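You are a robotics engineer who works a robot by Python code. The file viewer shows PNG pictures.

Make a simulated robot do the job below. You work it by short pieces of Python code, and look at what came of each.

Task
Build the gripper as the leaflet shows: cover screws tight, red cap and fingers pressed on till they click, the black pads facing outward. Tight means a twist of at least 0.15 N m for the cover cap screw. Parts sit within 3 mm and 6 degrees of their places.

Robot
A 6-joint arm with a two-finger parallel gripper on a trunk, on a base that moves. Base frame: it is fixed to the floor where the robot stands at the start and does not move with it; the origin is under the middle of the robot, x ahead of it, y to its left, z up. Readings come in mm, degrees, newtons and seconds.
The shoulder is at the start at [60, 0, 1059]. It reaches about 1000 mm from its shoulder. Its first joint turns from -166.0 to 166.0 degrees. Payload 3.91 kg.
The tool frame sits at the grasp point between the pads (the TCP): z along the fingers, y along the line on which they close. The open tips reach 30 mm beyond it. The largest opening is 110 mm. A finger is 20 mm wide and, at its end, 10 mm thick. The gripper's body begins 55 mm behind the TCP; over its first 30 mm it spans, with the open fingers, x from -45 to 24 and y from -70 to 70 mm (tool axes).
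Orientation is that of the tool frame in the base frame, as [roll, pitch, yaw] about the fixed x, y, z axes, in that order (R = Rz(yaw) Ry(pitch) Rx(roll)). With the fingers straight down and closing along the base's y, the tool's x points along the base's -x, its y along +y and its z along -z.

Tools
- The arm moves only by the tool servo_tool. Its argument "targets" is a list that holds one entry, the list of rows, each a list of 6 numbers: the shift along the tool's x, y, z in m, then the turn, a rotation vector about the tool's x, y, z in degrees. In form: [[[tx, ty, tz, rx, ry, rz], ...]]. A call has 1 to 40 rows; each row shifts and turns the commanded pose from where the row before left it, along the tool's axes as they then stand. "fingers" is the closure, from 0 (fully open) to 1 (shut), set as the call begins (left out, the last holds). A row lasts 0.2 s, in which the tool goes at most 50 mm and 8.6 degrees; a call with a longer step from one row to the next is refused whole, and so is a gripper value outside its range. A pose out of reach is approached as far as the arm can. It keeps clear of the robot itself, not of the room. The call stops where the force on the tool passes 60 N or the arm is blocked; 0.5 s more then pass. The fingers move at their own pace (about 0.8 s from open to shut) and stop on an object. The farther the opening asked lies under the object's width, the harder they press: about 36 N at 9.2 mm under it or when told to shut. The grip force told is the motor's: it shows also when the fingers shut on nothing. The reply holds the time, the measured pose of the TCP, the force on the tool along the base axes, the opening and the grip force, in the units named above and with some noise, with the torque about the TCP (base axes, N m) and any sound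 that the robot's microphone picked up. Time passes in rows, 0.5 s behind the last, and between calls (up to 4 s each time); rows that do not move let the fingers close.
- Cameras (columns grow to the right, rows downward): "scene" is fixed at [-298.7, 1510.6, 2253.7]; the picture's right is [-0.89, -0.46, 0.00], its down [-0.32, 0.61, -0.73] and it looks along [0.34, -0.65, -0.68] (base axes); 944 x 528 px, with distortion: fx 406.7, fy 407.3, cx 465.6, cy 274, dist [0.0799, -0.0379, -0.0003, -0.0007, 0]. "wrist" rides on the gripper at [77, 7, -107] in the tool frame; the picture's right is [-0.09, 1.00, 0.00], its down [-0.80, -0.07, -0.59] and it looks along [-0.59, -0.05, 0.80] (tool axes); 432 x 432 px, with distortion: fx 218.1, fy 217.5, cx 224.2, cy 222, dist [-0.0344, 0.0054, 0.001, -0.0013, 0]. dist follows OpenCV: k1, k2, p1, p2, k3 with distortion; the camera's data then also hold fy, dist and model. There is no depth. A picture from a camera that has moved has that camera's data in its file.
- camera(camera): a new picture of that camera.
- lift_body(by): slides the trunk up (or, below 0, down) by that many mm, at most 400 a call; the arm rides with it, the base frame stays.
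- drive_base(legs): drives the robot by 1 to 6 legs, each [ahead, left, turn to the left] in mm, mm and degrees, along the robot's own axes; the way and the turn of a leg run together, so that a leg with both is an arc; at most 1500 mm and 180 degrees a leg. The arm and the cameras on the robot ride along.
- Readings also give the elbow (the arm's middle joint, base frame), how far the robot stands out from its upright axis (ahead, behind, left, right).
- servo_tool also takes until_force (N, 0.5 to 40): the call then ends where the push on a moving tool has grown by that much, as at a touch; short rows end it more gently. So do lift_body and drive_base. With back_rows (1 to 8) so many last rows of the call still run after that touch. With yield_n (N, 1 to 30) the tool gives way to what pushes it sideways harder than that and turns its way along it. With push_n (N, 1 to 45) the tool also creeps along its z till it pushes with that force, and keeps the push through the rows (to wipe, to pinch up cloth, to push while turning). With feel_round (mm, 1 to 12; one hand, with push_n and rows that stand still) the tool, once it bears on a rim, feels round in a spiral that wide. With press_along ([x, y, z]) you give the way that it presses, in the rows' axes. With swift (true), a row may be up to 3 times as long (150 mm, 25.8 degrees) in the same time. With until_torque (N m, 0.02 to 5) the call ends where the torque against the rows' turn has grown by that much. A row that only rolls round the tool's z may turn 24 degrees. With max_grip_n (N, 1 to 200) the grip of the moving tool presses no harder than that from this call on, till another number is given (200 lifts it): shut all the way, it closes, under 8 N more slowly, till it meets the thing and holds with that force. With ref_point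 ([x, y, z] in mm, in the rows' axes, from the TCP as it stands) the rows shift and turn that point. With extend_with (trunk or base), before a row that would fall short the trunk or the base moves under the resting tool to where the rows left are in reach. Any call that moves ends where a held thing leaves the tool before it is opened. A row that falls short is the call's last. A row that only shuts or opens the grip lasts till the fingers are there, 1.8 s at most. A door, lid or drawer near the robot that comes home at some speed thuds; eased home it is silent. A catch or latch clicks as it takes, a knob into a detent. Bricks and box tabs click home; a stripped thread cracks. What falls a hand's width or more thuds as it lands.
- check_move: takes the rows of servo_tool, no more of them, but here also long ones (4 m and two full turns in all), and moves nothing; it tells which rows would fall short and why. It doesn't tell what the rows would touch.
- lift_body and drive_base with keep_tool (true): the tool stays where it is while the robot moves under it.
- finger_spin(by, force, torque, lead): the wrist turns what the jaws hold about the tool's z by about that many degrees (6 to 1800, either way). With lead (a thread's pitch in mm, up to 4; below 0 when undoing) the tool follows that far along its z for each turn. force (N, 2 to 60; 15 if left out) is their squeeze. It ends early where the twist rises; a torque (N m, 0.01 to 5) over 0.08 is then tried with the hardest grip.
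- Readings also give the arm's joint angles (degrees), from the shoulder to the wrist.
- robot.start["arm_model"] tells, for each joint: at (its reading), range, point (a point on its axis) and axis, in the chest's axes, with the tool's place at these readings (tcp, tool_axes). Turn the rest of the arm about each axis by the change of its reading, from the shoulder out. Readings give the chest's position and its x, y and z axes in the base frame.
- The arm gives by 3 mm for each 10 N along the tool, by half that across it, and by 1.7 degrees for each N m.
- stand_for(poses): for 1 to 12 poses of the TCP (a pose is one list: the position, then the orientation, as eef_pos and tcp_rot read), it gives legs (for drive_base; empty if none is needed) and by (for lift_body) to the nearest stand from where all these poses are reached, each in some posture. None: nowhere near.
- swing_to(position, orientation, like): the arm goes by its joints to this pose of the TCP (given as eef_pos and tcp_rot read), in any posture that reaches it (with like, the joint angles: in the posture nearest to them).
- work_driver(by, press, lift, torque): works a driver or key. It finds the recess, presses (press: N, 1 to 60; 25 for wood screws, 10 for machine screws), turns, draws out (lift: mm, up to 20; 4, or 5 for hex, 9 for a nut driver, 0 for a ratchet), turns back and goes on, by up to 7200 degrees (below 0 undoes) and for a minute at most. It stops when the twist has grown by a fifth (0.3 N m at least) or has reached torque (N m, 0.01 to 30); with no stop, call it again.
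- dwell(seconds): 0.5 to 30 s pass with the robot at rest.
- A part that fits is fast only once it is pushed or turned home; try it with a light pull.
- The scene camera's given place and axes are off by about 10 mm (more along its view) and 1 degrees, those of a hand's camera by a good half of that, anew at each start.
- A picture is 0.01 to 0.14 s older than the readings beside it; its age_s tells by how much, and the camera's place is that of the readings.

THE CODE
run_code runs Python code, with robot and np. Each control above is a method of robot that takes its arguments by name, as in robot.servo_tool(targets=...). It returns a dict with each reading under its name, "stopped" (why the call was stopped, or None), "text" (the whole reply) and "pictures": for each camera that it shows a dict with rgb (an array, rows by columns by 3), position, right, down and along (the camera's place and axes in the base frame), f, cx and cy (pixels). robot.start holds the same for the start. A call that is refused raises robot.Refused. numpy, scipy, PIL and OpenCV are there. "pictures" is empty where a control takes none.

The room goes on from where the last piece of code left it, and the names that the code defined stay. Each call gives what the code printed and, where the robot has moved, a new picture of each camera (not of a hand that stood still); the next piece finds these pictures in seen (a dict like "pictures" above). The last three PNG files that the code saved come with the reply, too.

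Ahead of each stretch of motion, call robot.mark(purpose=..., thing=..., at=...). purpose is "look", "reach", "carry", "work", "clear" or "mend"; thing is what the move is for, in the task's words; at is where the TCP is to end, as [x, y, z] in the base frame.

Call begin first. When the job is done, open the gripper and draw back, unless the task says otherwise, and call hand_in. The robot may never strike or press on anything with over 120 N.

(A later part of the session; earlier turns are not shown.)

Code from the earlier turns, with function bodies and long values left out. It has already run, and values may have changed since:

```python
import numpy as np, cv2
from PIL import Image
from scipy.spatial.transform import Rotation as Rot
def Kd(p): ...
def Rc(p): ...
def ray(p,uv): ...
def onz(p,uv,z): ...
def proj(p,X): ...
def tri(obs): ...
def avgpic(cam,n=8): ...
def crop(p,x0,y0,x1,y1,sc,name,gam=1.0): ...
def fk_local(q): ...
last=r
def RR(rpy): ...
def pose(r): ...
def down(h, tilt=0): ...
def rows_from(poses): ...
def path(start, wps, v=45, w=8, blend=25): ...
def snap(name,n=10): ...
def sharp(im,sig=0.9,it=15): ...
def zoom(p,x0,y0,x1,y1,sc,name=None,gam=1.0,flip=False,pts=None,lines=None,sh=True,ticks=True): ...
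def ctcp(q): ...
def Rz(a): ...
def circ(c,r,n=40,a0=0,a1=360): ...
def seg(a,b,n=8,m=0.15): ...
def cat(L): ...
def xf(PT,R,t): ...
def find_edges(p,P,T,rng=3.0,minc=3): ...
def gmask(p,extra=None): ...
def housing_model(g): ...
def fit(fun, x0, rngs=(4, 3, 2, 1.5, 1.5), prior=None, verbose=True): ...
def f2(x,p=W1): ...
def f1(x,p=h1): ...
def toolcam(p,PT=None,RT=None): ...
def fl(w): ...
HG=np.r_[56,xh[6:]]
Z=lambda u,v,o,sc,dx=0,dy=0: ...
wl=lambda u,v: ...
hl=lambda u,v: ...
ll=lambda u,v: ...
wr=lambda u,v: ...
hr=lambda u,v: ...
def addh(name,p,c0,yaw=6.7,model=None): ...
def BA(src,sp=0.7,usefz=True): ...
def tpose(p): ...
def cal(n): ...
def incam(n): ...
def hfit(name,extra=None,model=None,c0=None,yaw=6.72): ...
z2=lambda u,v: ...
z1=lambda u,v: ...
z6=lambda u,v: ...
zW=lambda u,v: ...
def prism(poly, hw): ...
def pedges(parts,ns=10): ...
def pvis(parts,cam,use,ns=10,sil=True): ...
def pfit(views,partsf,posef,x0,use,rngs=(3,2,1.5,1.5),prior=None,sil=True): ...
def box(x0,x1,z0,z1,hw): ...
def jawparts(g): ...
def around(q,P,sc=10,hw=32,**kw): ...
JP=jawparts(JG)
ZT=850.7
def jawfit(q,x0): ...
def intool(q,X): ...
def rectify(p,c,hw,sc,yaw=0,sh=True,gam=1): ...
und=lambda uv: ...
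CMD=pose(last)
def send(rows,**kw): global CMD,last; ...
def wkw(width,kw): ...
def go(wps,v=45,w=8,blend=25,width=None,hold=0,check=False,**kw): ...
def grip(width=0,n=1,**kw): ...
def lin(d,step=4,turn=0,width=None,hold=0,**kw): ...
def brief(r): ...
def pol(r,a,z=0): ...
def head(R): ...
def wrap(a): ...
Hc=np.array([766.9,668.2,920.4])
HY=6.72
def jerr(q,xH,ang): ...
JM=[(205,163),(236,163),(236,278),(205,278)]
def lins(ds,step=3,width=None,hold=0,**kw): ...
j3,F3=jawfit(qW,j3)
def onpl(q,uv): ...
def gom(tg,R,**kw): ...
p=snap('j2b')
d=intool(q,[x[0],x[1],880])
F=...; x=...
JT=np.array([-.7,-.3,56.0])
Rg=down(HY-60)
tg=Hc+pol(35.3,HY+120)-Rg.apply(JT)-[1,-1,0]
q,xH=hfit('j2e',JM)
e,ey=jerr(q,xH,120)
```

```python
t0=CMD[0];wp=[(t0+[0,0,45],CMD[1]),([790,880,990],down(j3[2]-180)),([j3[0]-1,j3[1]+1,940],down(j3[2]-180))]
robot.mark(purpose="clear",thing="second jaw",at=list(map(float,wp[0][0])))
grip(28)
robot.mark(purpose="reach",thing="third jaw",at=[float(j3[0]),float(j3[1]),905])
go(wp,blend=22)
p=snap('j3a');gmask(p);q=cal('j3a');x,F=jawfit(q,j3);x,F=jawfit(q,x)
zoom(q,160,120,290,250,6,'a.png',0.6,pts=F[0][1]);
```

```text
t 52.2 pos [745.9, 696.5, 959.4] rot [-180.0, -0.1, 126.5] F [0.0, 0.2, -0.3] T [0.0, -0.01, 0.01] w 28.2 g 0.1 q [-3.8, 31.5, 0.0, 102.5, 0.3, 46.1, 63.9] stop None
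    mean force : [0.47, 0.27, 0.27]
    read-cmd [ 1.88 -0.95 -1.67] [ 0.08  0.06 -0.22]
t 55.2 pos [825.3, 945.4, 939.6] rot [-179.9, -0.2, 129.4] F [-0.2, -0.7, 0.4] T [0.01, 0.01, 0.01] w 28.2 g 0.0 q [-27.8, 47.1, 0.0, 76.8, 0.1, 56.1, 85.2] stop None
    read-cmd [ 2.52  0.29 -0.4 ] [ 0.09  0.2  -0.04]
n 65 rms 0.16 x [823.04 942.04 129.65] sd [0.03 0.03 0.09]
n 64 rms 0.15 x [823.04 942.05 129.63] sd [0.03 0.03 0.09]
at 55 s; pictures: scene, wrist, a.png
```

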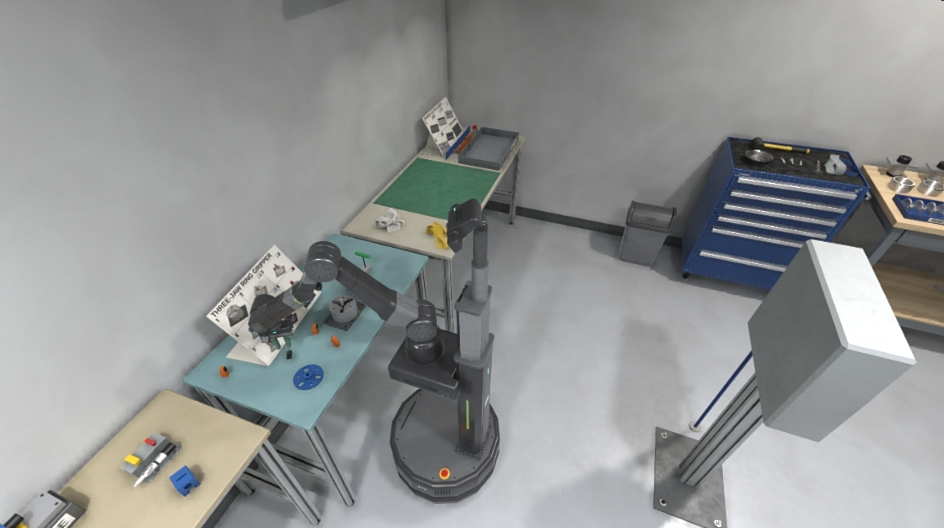

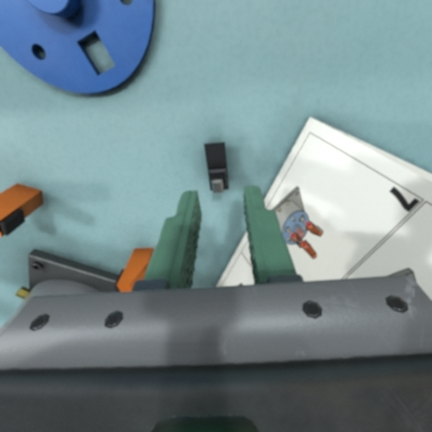

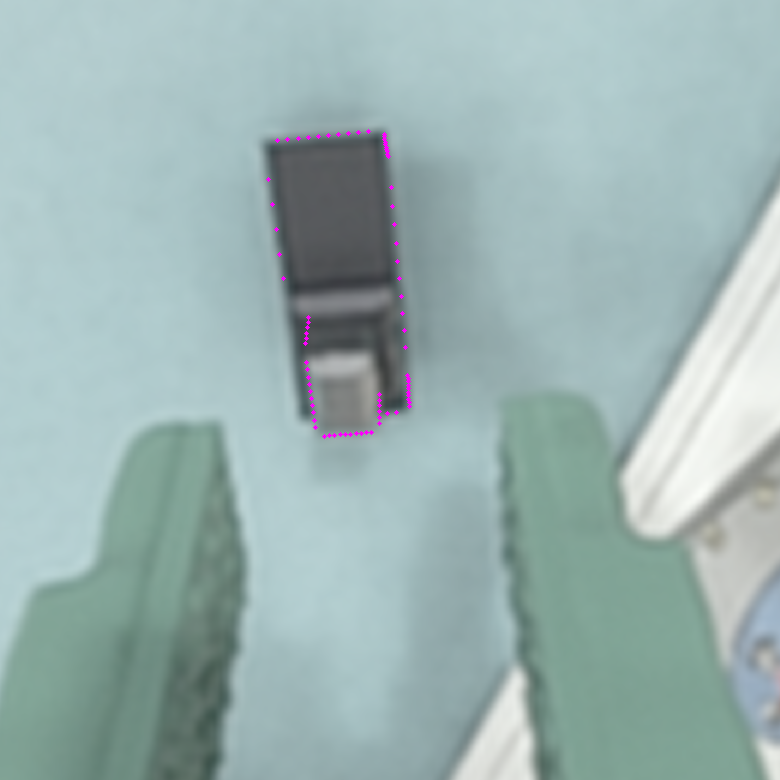

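```python
def jawheld(q,x,flip):
    yaw=head(q['T'][1])+flip
    x,F=pfit([q],lambda x:JP,lambda x,i:(Rz(yaw),np.r_[x[:2],ZT]),x[:2],(0,));return intool(q,[x[0],x[1],ZT]),F
gom([x[0]+.5,x[1]+.5,905.5],down(x[2]-180),v=20,blend=8)
p=snap('j3b');gmask(p);q=cal('j3b');x,F=jawfit(q,x);d=intool(q,[x[0],x[1],ZT]);print(d)
if abs(d[1])<2 and abs(d[0])<3:
    grip();gmask(snap('j3c'));q=cal('j3c');JT,F=jawheld(q,x,180);print(JT)
zoom(q,160,130,290,260,6,'a.png',0.6,pts=F[0][1]);
```

```text
t 56.2 pos [822.0, 941.0, 903.6] rot [-179.8, -0.1, 129.4] F [-0.7, -0.4, 0.2] T [0.01, -0.01, 0.0] w 28.2 g 0.1 q [-27.7, 49.8, 0.0, 78.8, 0.1, 51.5, 85.0] stop None
    read-cmd [ 0.98 -1.25 -2.3 ] [-0.05  0.22 -0.23]
n 55 rms 0.16 x [823.48 942.45 129.33] sd [0.03 0.03 0.15]
[ 0.09  2.24 52.89]
at 56 s; pictures: scene, wrist, a.png
```

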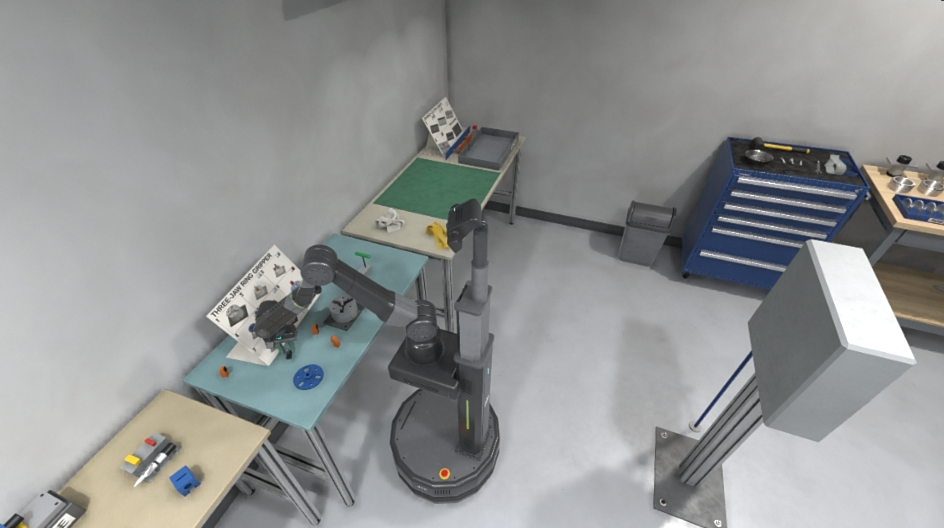

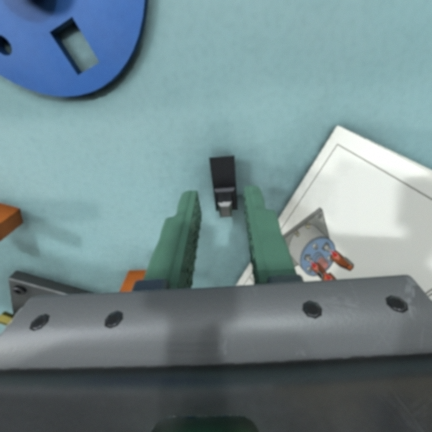

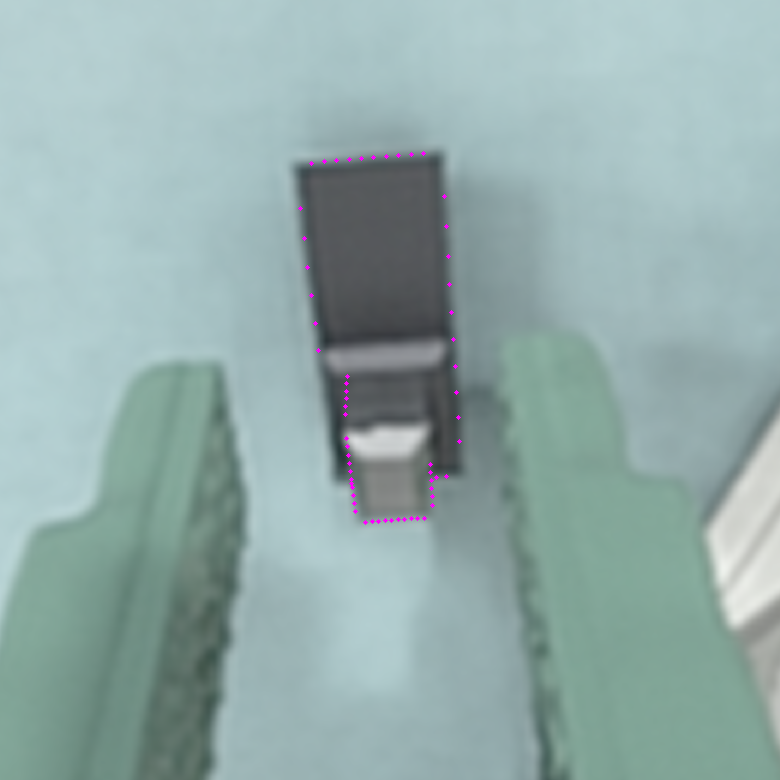

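```python
CMD=(CMD[0]+[1.5,-.4,-.3],CMD[1])
lin([0.8,0.6,1.2])
grip();gmask(snap('j3c'));q=cal('j3c');JT,F=jawheld(q,x,180);print(JT)
zoom(q,160,130,290,260,6,'a.png',0.6,pts=F[0][1]);
```

```text
t 56.8 pos [822.1, 942.0, 906.2] rot [-179.9, -0.1, 129.4] F [0.4, 0.7, 0.0] T [0.0, -0.01, 0.01] w 28.2 g 0.2 q [-27.7, 49.8, 0.0, 78.6, 0.1, 51.7, 85.1] stop None
    read-cmd [-1.22 -0.45 -0.6 ] [ 0.01  0.14 -0.23]
t 57.5 pos [822.6, 941.8, 906.3] rot [-179.8, -0.1, 129.4] F [0.0, 0.0, 2.1] T [-0.04, 0.03, 0.0] w 7.2 g 36.0 q [-27.7, 49.8, 0.0, 78.4, 0.0, 51.8, 85.1] stop None
    mean force : [0.22, -0.22, 0.35]
    read-cmd [-0.72 -0.65 -0.5 ] [-0.05  0.22 -0.23]
n 31 rms 0.15 x [822.61 941.82] sd [0.03 0.03]
[-0.05  0.2  55.6 ]
at 58 s; pictures: scene, wrist, a.png
```

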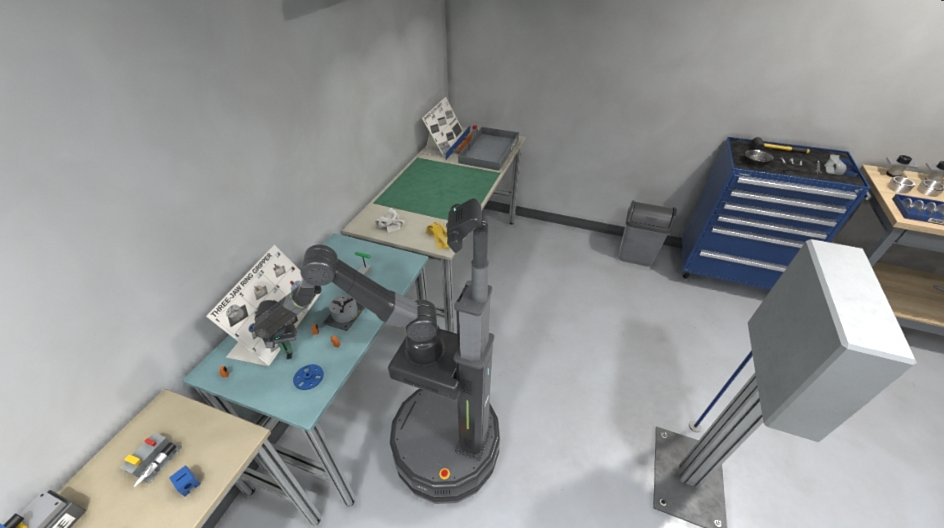

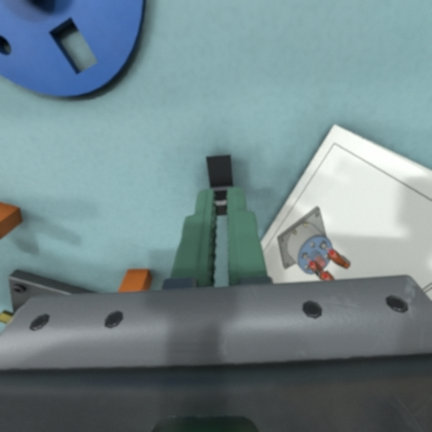

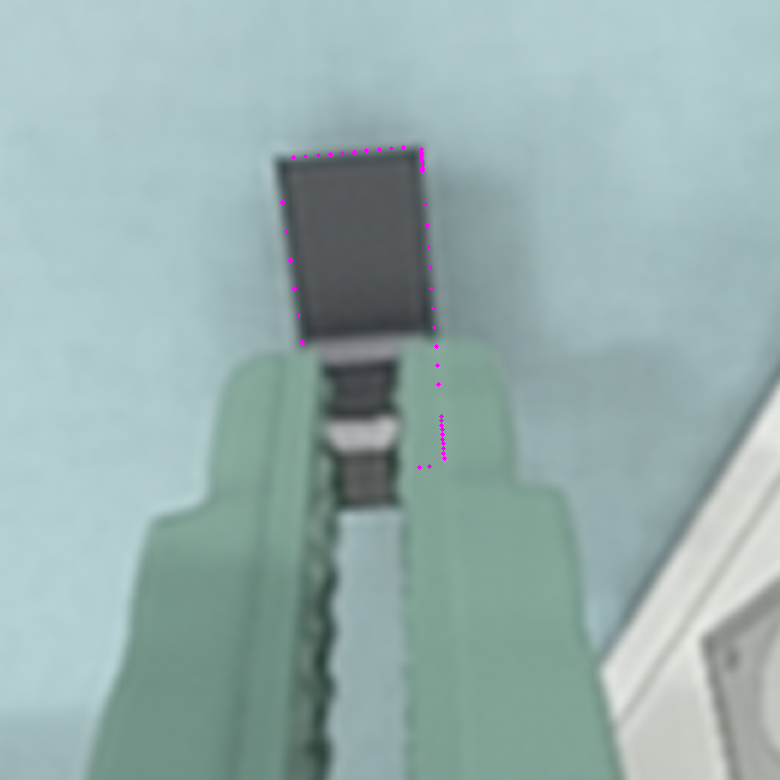

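```python
JT=np.array([-.05,0.05,55.6])
Rg=down(HY);tg=Hc+pol(35.3,HY)-Rg.apply(JT)+[.8,.6,0]
robot.mark(purpose="carry",thing="third jaw",at=list(map(float,tg-[0,0,15])))
go([([818,935,970],down(-48)),([818,840,995],down(-25)),([818,720,992],down(3)),(tg+[0,0,4],Rg)],blend=22,hold=1)
JM3=[(204,152),(236,152),(236,278),(204,278)]
q,xH=hfit('j3d',JM3);e,ey=jerr(q,xH,0)
zoom(q,130,50,310,230,5,'a.png',0.8);
```

```text
t 61.1 pos [802.4, 671.1, 978.5] rot [180.0, 0.0, -173.5] F [0.1, -0.4, -1.3] T [0.02, 0.0, 0.01] w 7.2 g 35.6 q [0.6, 34.9, 0.0, 91.7, 0.2, 53.2, -0.4] stop None
    read-cmd [-0.31 -1.78 -1.5 ] [-0.    0.   -0.22]
n 168 rms 0.16 x [766.16 668.04 919.97   6.66] sd [0.01 0.01 0.04 0.03]
err [ 1.23 -0.95  2.93] radial/tangential [ 1.11 -1.09] yaw -0.21254127751066676
at 61 s; pictures: scene, wrist, a.png
```

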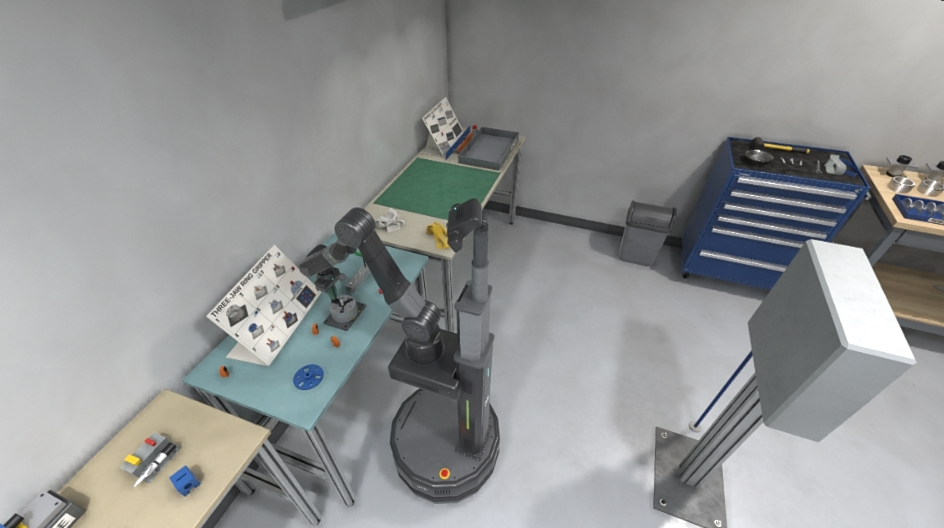

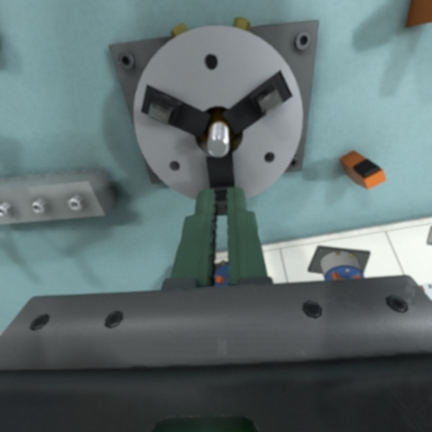

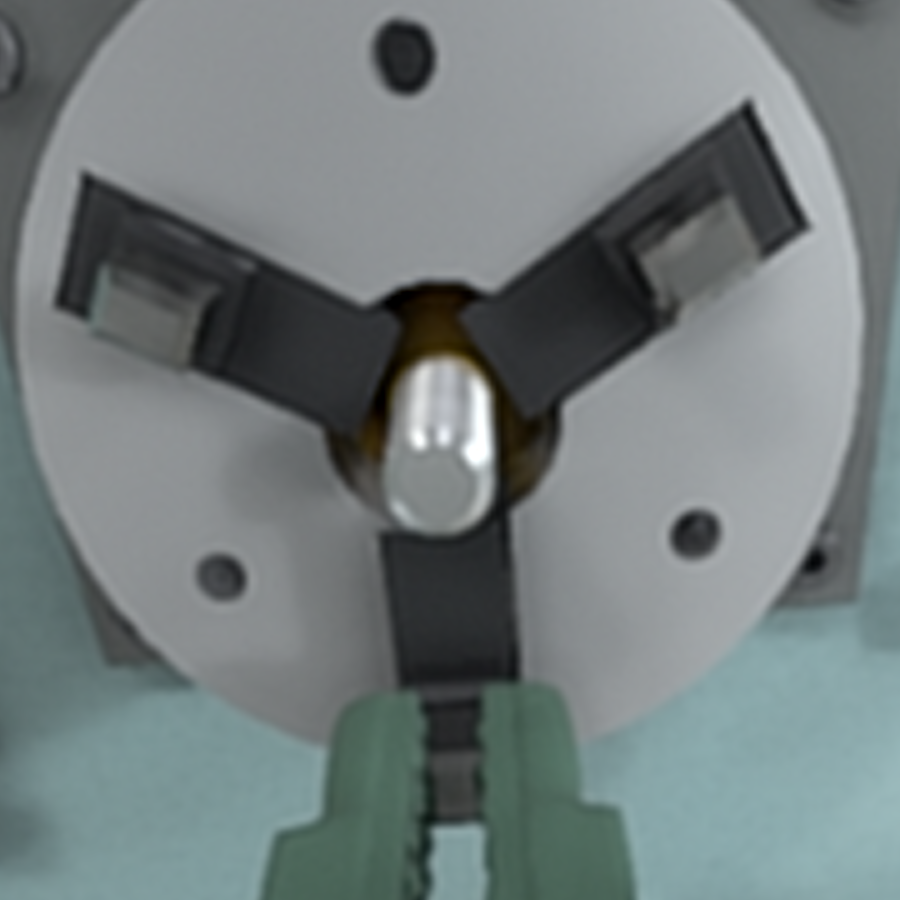

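```python
lins([[-1.1,0.4,-1],[0,0,-21]],2.5,until_force=5)
q,xH=hfit('j3e',JM3);e,ey=jerr(q,xH,0)
zoom(q,110,30,330,250,4,'a.png',0.8);
```

```text
t 64.0 pos [801.6, 672.2, 960.1] rot [180.0, 0.1, -173.5] F [-0.4, 0.7, -1.0] T [0.04, 0.0, 0.03] w 7.2 g 35.4 q [0.5, 36.7, 0.0, 92.8, 0.2, 50.4, -0.3] stop stopped in row 10: the force on the tool changed by as much as was asked; the commanded pose now lies on the row's line, as far along as the tool got
    read-cmd [-0.12 -1.04 -0.01] [ 0.01 -0.1  -0.22]
n 168 rms 0.18 x [766.72 668.42 920.29   6.71] sd [0.01 0.01 0.03 0.03]
err [ -0.14  -0.2  -15.79] radial/tangential [-0.16 -0.18] yaw -0.20516870750780924
at 64 s; pictures: scene, wrist, a.png
```

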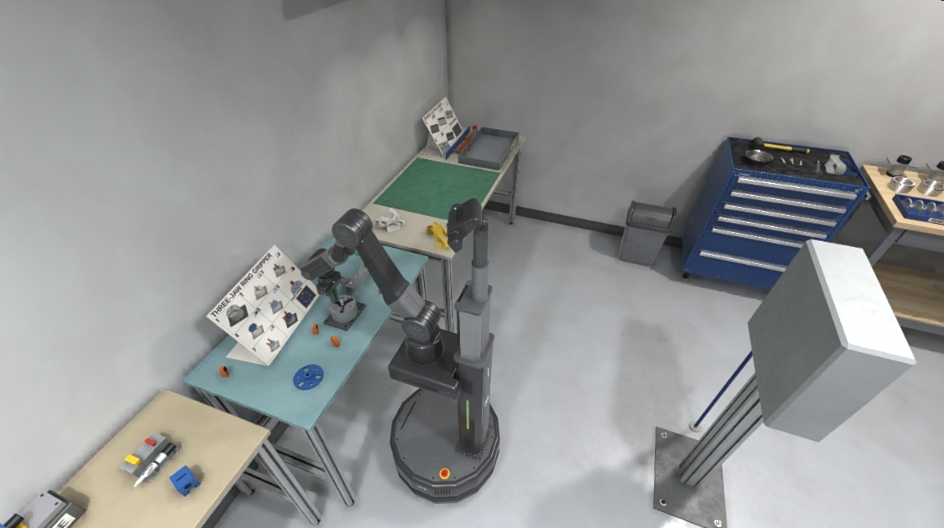

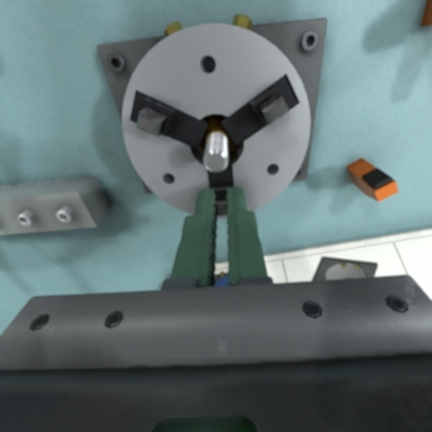

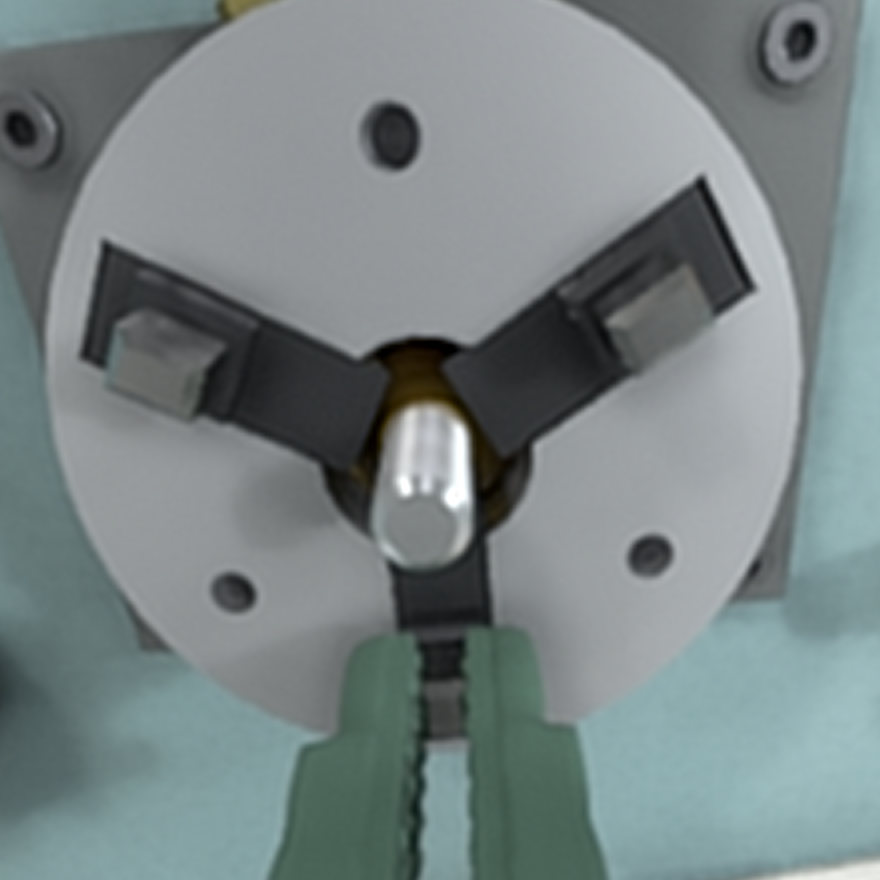

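```python
qa=cal('j3a');qb=cal('j3b')
print(tri([(qa,(39,51.5)),(qb,(3,45))]))
cc=np.array([683,980,856.])
Image.fromarray(np.hstack([rectify(qa,cc,70,5,gam=.7),rectify(qb,cc,70,5,gam=.7)])).save('a.png')
Image.fromarray(np.hstack([zoom(qa,0,0,165,105,5,gam=.7),zoom(qb,0,0,165,105,5,gam=.7)])).save('b.png')
```

```text
(array([671.73, 942.17, 843.54]), [array([0.1, 0.2]), array([-0.1, -0.3])])
at 64 s; pictures: a.png, b.png
```

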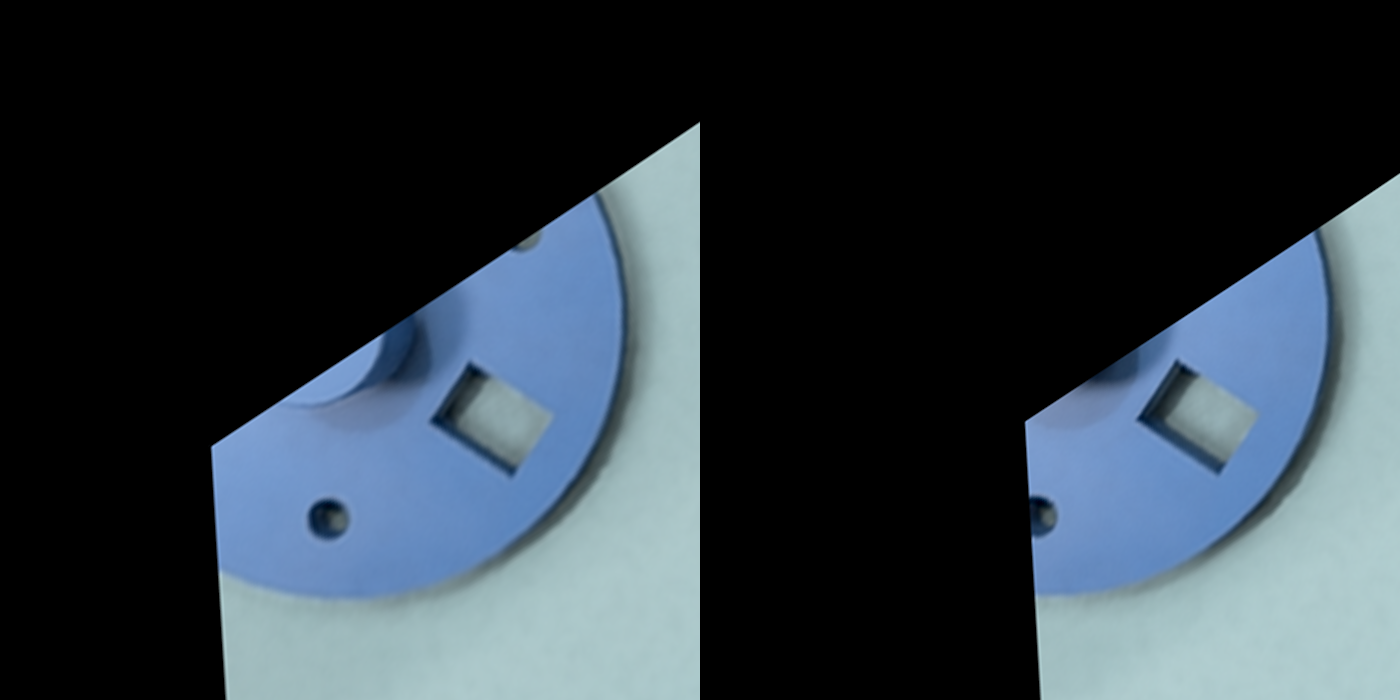

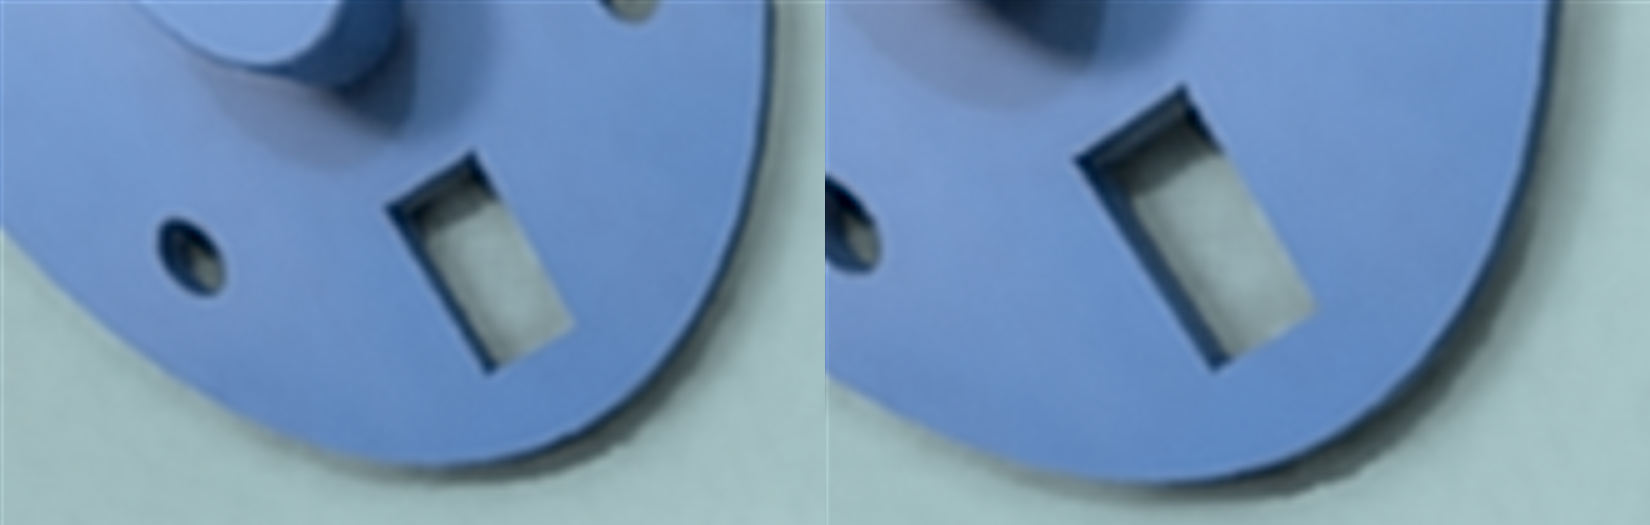

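```python
CMD=(CMD[0]+[0,-.5,0],CMD[1])
t0=CMD[0];wp=[(t0+[0,0,45],CMD[1]),([715,900,985],down(-25)),([685,984,940],down(-33.7))]
robot.mark(purpose="clear",thing="third jaw",at=list(map(float,wp[0][0])))
grip(50)
robot.mark(purpose="reach",thing="cover",at=[685,984,889])
go(wp,blend=22)
p=snap('c1');gmask(p);q=cal('c1')
def cover_model(g):
    R,w,r0,r1,dh=g;L=[circ([0,0,0],R,90)]
    for k in range(3): L.append(xf(cat([seg([r0,w/2,0],[r1,w/2,0],6),seg([r0,-w/2,0],[r1,-w/2,0],6),seg([r0,-w/2,0],[r0,w/2,0],5),seg([r1,-w/2,0],[r1,w/2,0],5),circ([-40,0,0],dh/2,14)]),Rz(120*k),0))
    return cat(L)
xc=fit(lambda x:[(q,)+xf(cover_model([56,15,25.3,45.3,8.4]),Rz(x[3]),x[:3])],[682,986,856,-33.7],(5,4,3))
xc=fit(lambda x:[(q,)+xf(cover_model(x[4:]),Rz(x[3]),x[:3])],list(xc)+[56,15,25.3,45.3,8.4],(2,1.5))
zoom(q,130,90,310,250,6,'a.png',0.7,pts=xf(cover_model(xc[4:]),Rz(xc[3]),xc[:3])[0]);
```

```text
t 65.0 pos [801.3, 672.7, 959.8] rot [180.0, -0.1, -173.5] F [0.1, -0.3, -0.3] T [0.02, 0.03, -0.03] w 50.6 g 0.1 q [0.4, 36.7, 0.0, 92.8, 0.2, 50.5, -0.2] stop None
    mean force : [0.04, -0.02, -0.22]
    read-cmd [-0.42 -0.04 -0.31] [-0.01  0.1  -0.22]
t 68.0 pos [683.1, 983.5, 940.8] rot [-180.0, 0.1, 146.2] F [-0.2, 0.8, 0.0] T [-0.01, -0.03, -0.01] w 50.6 g 0.0 q [-41.8, 37.9, 0.0, 95.1, -0.1, 46.9, 82.5] stop None
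    read-cmd [-1.9 -0.5  0.8] [-0.06 -0.08 -0.1 ]
n 181 rms 0.29 x [681.13 986.19 855.63 -33.66] sd [0.04 0.04 0.1  0.07]
n 181 rms 0.16 x [681.13 986.19 855.64 -33.67  55.96  15.03  25.93  46.12   8.3 ] sd [0.05 0.04 0.17 0.03 0.06 0.06 0.06 0.06 0.05]
at 68 s; pictures: scene, wrist, a.png
```

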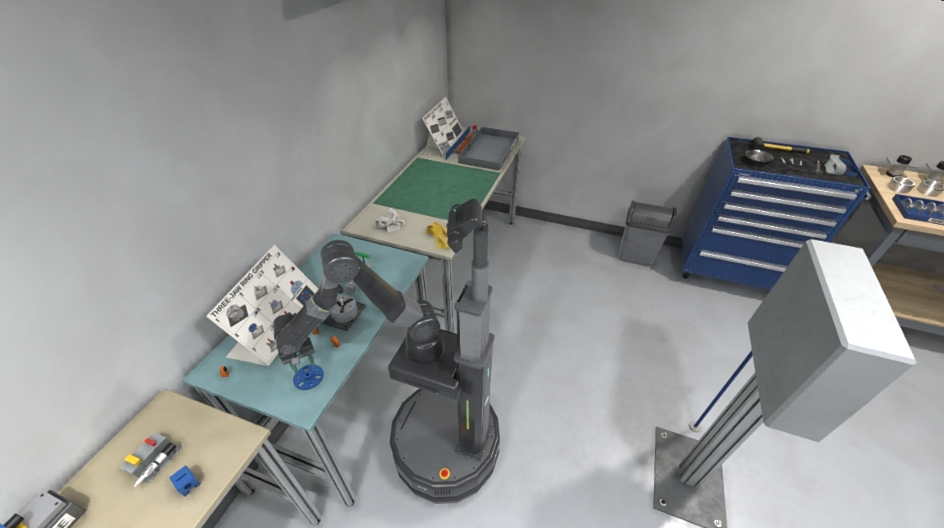

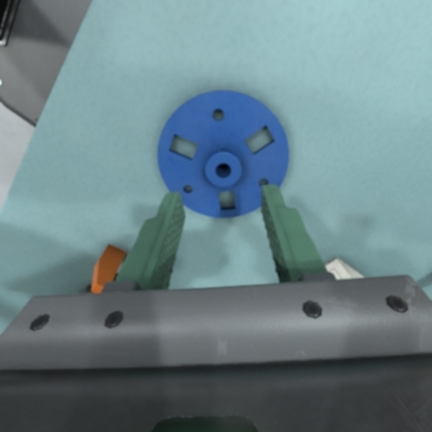

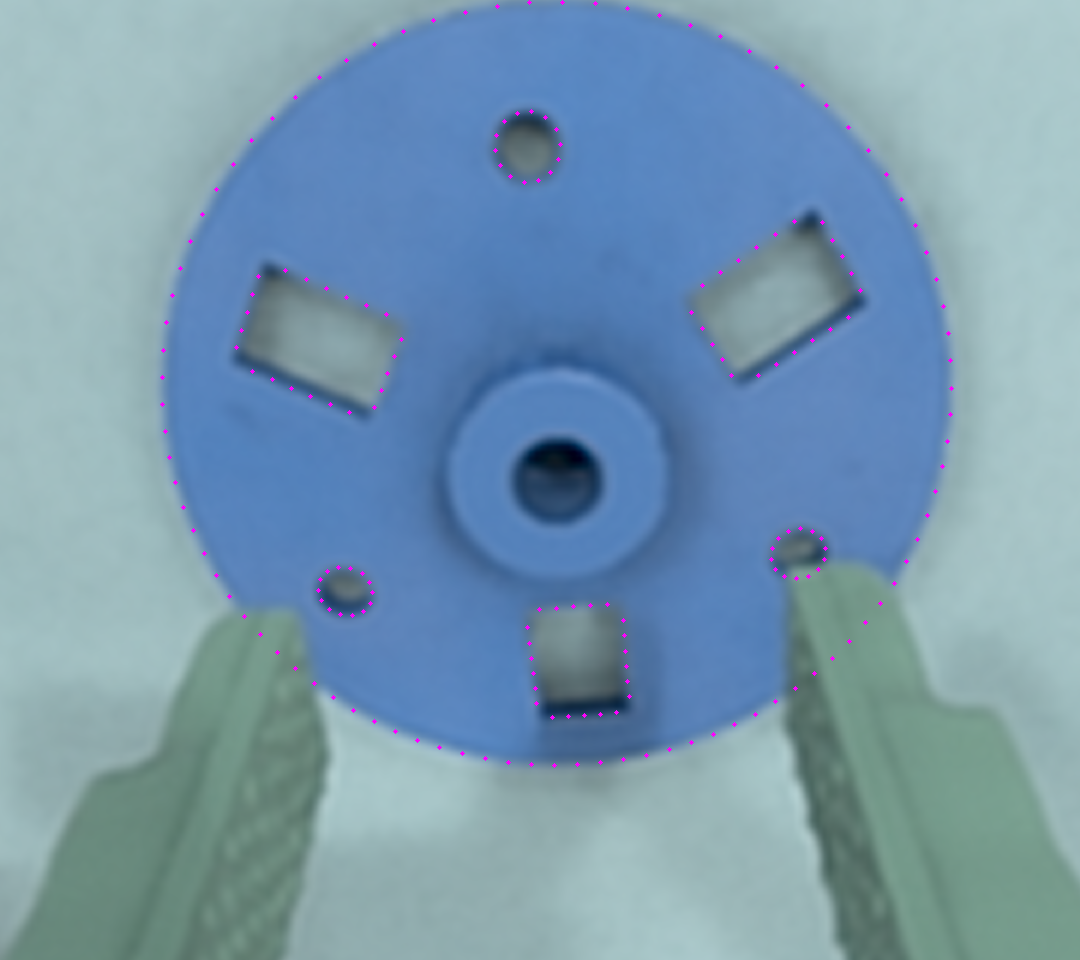

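```python
CG=xc[4:].copy();CM=cover_model(CG)
xb=fit(lambda x:[(q,)+cat([circ(np.r_[xc[:2],x[0]],x[1],40),circ(np.r_[xc[:2],x[0]],x[2],20)])],[868,15,6])
qe=cal('j3e')
Image.fromarray(np.hstack([rectify(qe,xH[:3]+pol(35,HY+a,-.5),25,14,yaw=HY+a,gam=.55) for a in(120,240)])).save('a.png')
```

```text
n 60 rms 0.23 x [867.21  14.88   6.11] sd [0.13 0.04 0.06]
at 68 s; pictures: a.png
```

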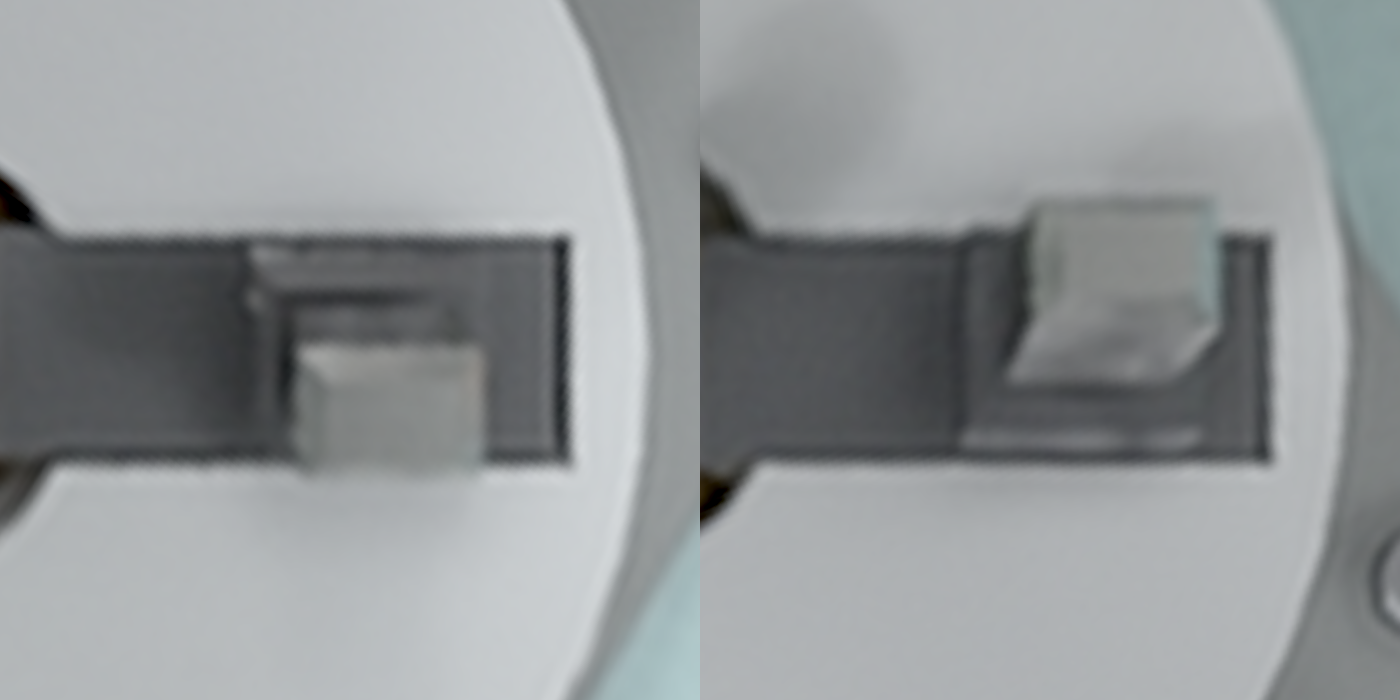

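```python
tg=np.r_[xc[:2],889.5]+pol(3,-33.7)
go([(tg,down(xc[3]))],v=25,blend=10)
p=snap('c2');gmask(p);q=cal('c2');x=fit(lambda x:[(q,)+xf(CM,Rz(x[3]),x[:3])],xc[:4]);d=intool(q,x[:3]);print(d)
def heldfit(name,M,x0,R0):
    T=incam(name);f=lambda x:[(T,)+xf(M,Rot.from_rotvec(x[3:],degrees=True)*R0,x[:3])]
    x=fit(f,x0,(3,2,1.5,1.5));return x,f(x)[0]
RF=down(0).inv()
if abs(d[1])<2.5 and abs(d[0]-3)<2.5:
    grip();gmask(snap('c3'));CT,F=heldfit('c3',CM,list(d)+[0,0,0],RF)
    zoom(F[0],120,100,320,270,5,'a.png',0.7,pts=F[1]);
```

```text
t 69.2 pos [682.7, 984.9, 890.2] rot [-180.0, 0.1, 146.2] F [-0.1, 0.5, 1.2] T [0.0, -0.02, 0.0] w 50.6 g 0.0 q [-42.0, 43.7, 0.0, 96.4, -0.2, 39.7, 82.7] stop None
    read-cmd [-0.93  0.37  0.7 ] [-0.06 -0.08 -0.13]
n 151 rms 0.22 x [681.59 987.25 856.27 -33.67] sd [0.02 0.02 0.05 0.05]
[ 2.31  1.33 33.93]
t 70.4 pos [682.8, 984.8, 890.6] rot [179.9, 0.0, 146.3] F [-0.2, -0.2, -1.0] T [0.05, -0.01, 0.04] w 29.4 g 36.3 q [-41.9, 43.7, 0.0, 96.3, 0.2, 39.9, 82.3] stop None
    mean force : [-0.12, -0.31, -0.07]
    read-cmd [-0.83  0.27  1.1 ] [ 0.08 -0.06 -0.03]
n 145 rms 0.20 x [ 2.69 -0.12 34.4   0.03 -0.21 -0.14] sd [0.02 0.02 0.05 0.08 0.07 0.04]
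at 70 s; pictures: scene, wrist, a.png
```

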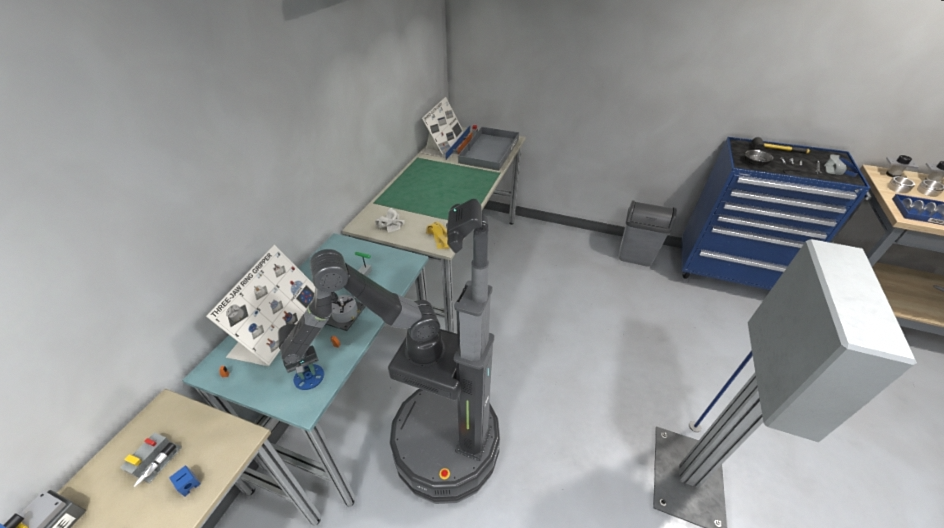

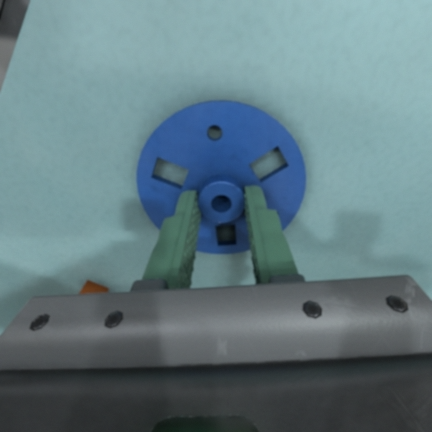

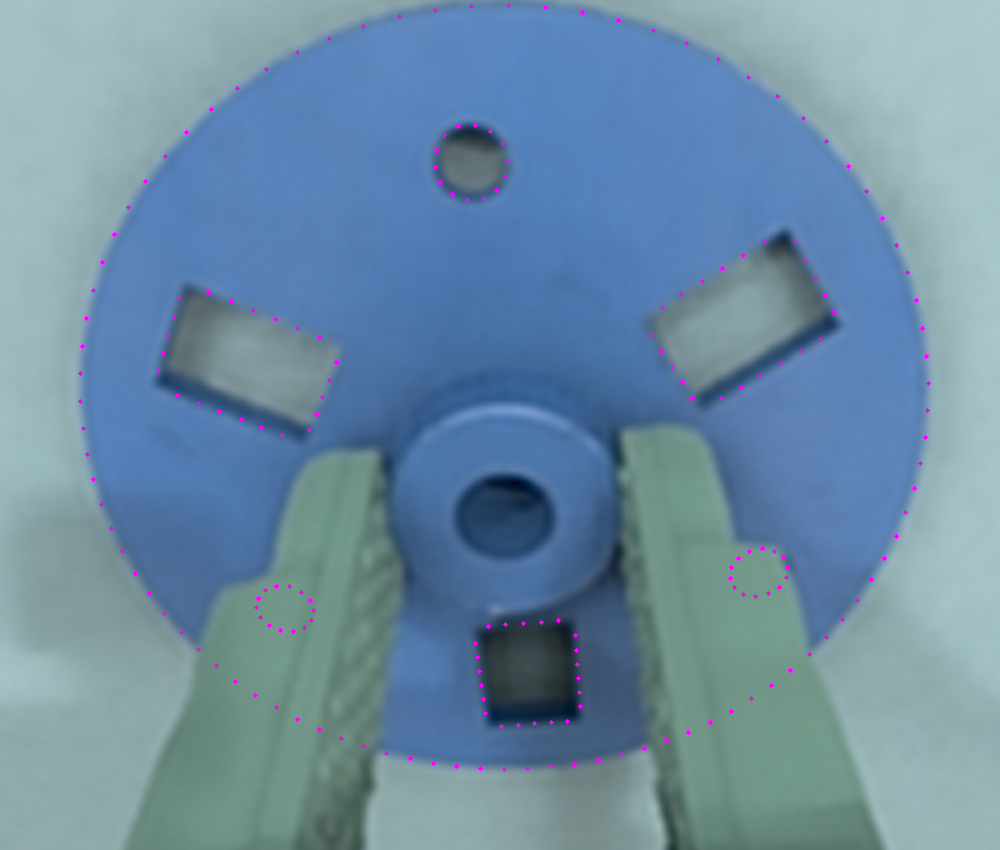

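```python
REF={}
for n in['h1','pi6','pi8','j1d','j1f','j2d','j3d','j3e']:
    q=cal(n);REF[n]=(q,fit(lambda x:[(q,)+xf(housing_model(HG),Rz(x[3]),x[:3])],list(Hc)+[6.72],(2,1.5),verbose=False))
def hframe(q,x):
    Q=Rz(-x[3]);return toolcam(q,Q.apply(q['position']-x[:3]),Q*Rot.from_matrix(Rc(q)))
HV={n:hframe(*v) for n,v in REF.items()}
print(tri([(HV['h1'],(339,18)),(HV['j3e'],(327,17.5)),(HV['pi8'],(200,22)),(HV['j1f'],(310.5,218))]))
print(tri([(HV['h1'],(146.5,67.5)),(HV['j3e'],(97,44.5)),(HV['j1f'],(228.5,80)),(HV['pi8'],(136,200.5))]))
print(tri([(HV['h1'],(325.2,39)),(HV['j3e'],(310,40)),(HV['pi8'],(208.5,52.5))]))
Rg=down(HY-.14);tg=np.array([766.7,668.3,994])+pol(2.7,HY)+[-.4,.6,0]
robot.mark(purpose="carry",thing="cover",at=list(map(float,[tg[0],tg[1],960])))
go([([685,975,965],down(-32)),([730,800,1005],down(-8)),(tg+[-3,10,8],Rg),(tg,Rg)],blend=22,hold=1)
gmask(snap('c4'));CT,F=heldfit('c4',CM,CT,RF)
zoom(F[0],100,60,340,280,4.5,'a.png',0.7,pts=F[1]);
```

```text
(array([-59.77,  80.49, -62.54]), [array([-0.9, -0.4]), array([-0.6,  0.2]), array([ 0.1, -1.2]), array([-0.2,  0.6])])
(array([-59.36, -79.58, -60.81]), [array([-0.1, -0.6]), array([0.1, 0.7]), array([ 0.2, -0. ]), array([0.2, 0.1])])
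(array([-47.48,  67.53, -53.13]), [array([0. , 0.7]), array([-0.4,  0.9]), array([-1.2, -1. ])])
t 73.6 pos [768.3, 668.7, 997.3] rot [179.8, -0.2, -173.4] F [0.1, 0.1, -1.1] T [0.02, 0.02, 0.02] w 29.4 g 35.9 q [0.4, 29.8, 0.0, 96.7, 0.4, 53.6, -0.4] stop None
    read-cmd [-0.68 -0.52  3.3 ] [0.18 0.22 0.02]
n 151 rms 0.18 x [ 2.69 -0.05 34.33  0.19 -0.05 -0.19] sd [0.02 0.02 0.05 0.08 0.06 0.04]
at 74 s; pictures: scene, wrist, a.png
```

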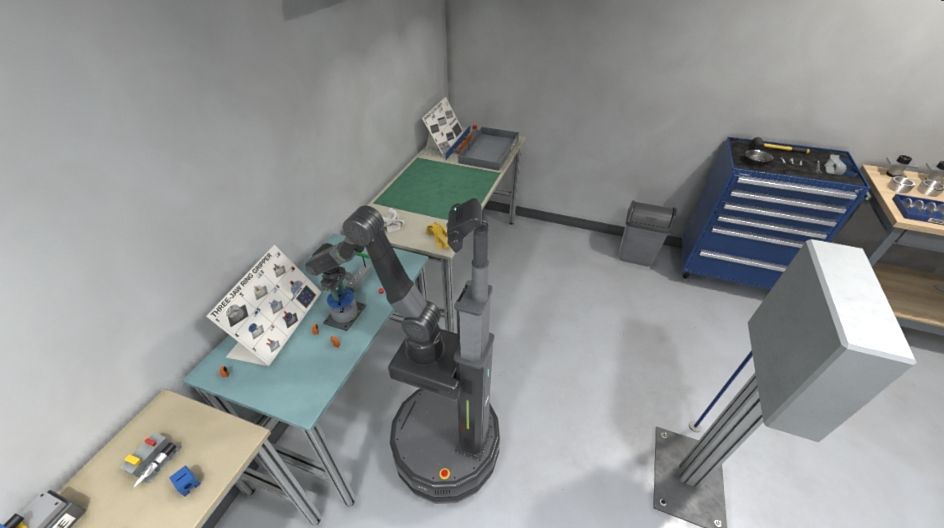

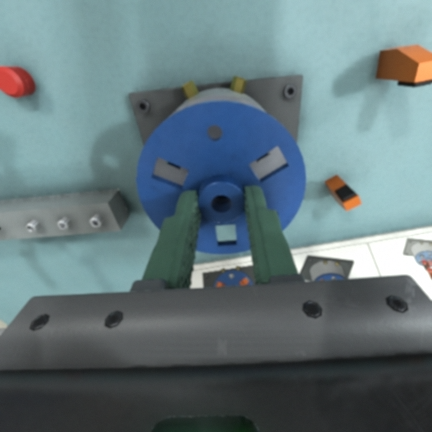

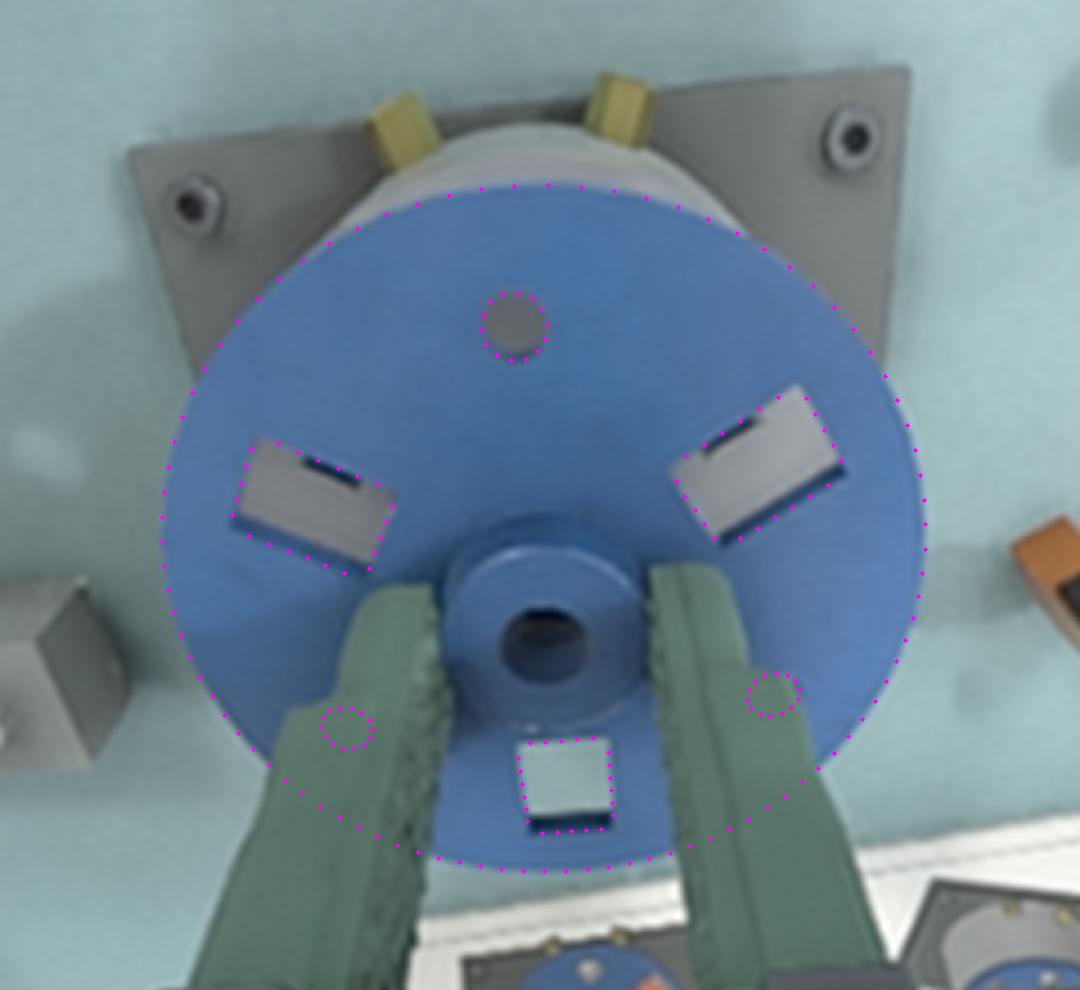

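```python
def plate_model(g):
    x0,y0,y1,z=g
    return cat([seg([x0,y0,z],[x0,-35,z],14,.05),seg([x0,y1,z],[x0,35,z],14,.05),seg([x0,y0,z],[-15,y0,z],14,.05),seg([x0,y1,z],[-15,y1,z],14,.05)])
PG=fit(lambda x:[(HV[n],)+plate_model(x) for n in('h1','j3d','j3e')],[-60,-80,80,-62],(3,2,1.5))
PM=plate_model(PG)
rod=fit(lambda x:[(HV[n],)+circ(x[:3],x[3],16,-100,100) for n in('j3d','j3e')],[0,0,27,5.8],(3,2,1.5),prior=lambda x:np.array([(x[2]-27.5)/.5]))
print([onz(HV['j3e'],(110+421/4,30+524/4),z) for z in (29,30)])
q=cal('c4');xH=fit(lambda x:[(q,)+xf(PM,Rz(x[3]),x[:3])],list(Hc)+[6.72])
def cerr(q,xH):
    e=q['T'][0]+q['T'][1].apply(CT[:3]+[0,0,5])-xH[:3];Rr=q['T'][1]*Rot.from_rotvec(CT[3:],degrees=True)*RF*Rz(-xH[3]);print('err',e,Rr.as_rotvec(degrees=True));return e
e=cerr(q,xH)
```

```text
n 168 rms 0.13 x [-59.66 -79.65  79.6  -58.3 ] sd [0.03 0.11 0.11 0.28]
n 3 rms 0.00 x [ 0.32  0.17 27.5   6.36] sd [0.56 0.06 0.25 0.05]
[array([ 0.25,  0.03, 29.  ]), array([-0.13,  0.11, 30.  ])]
n 56 rms 0.15 x [766.1  667.16 921.32   6.81] sd [0.03 0.04 0.1  0.03]
err [-0.64  1.31 36.66] [ 0.    0.18 -0.02]
at 74 s; pictures: none, as the robot has not moved
```

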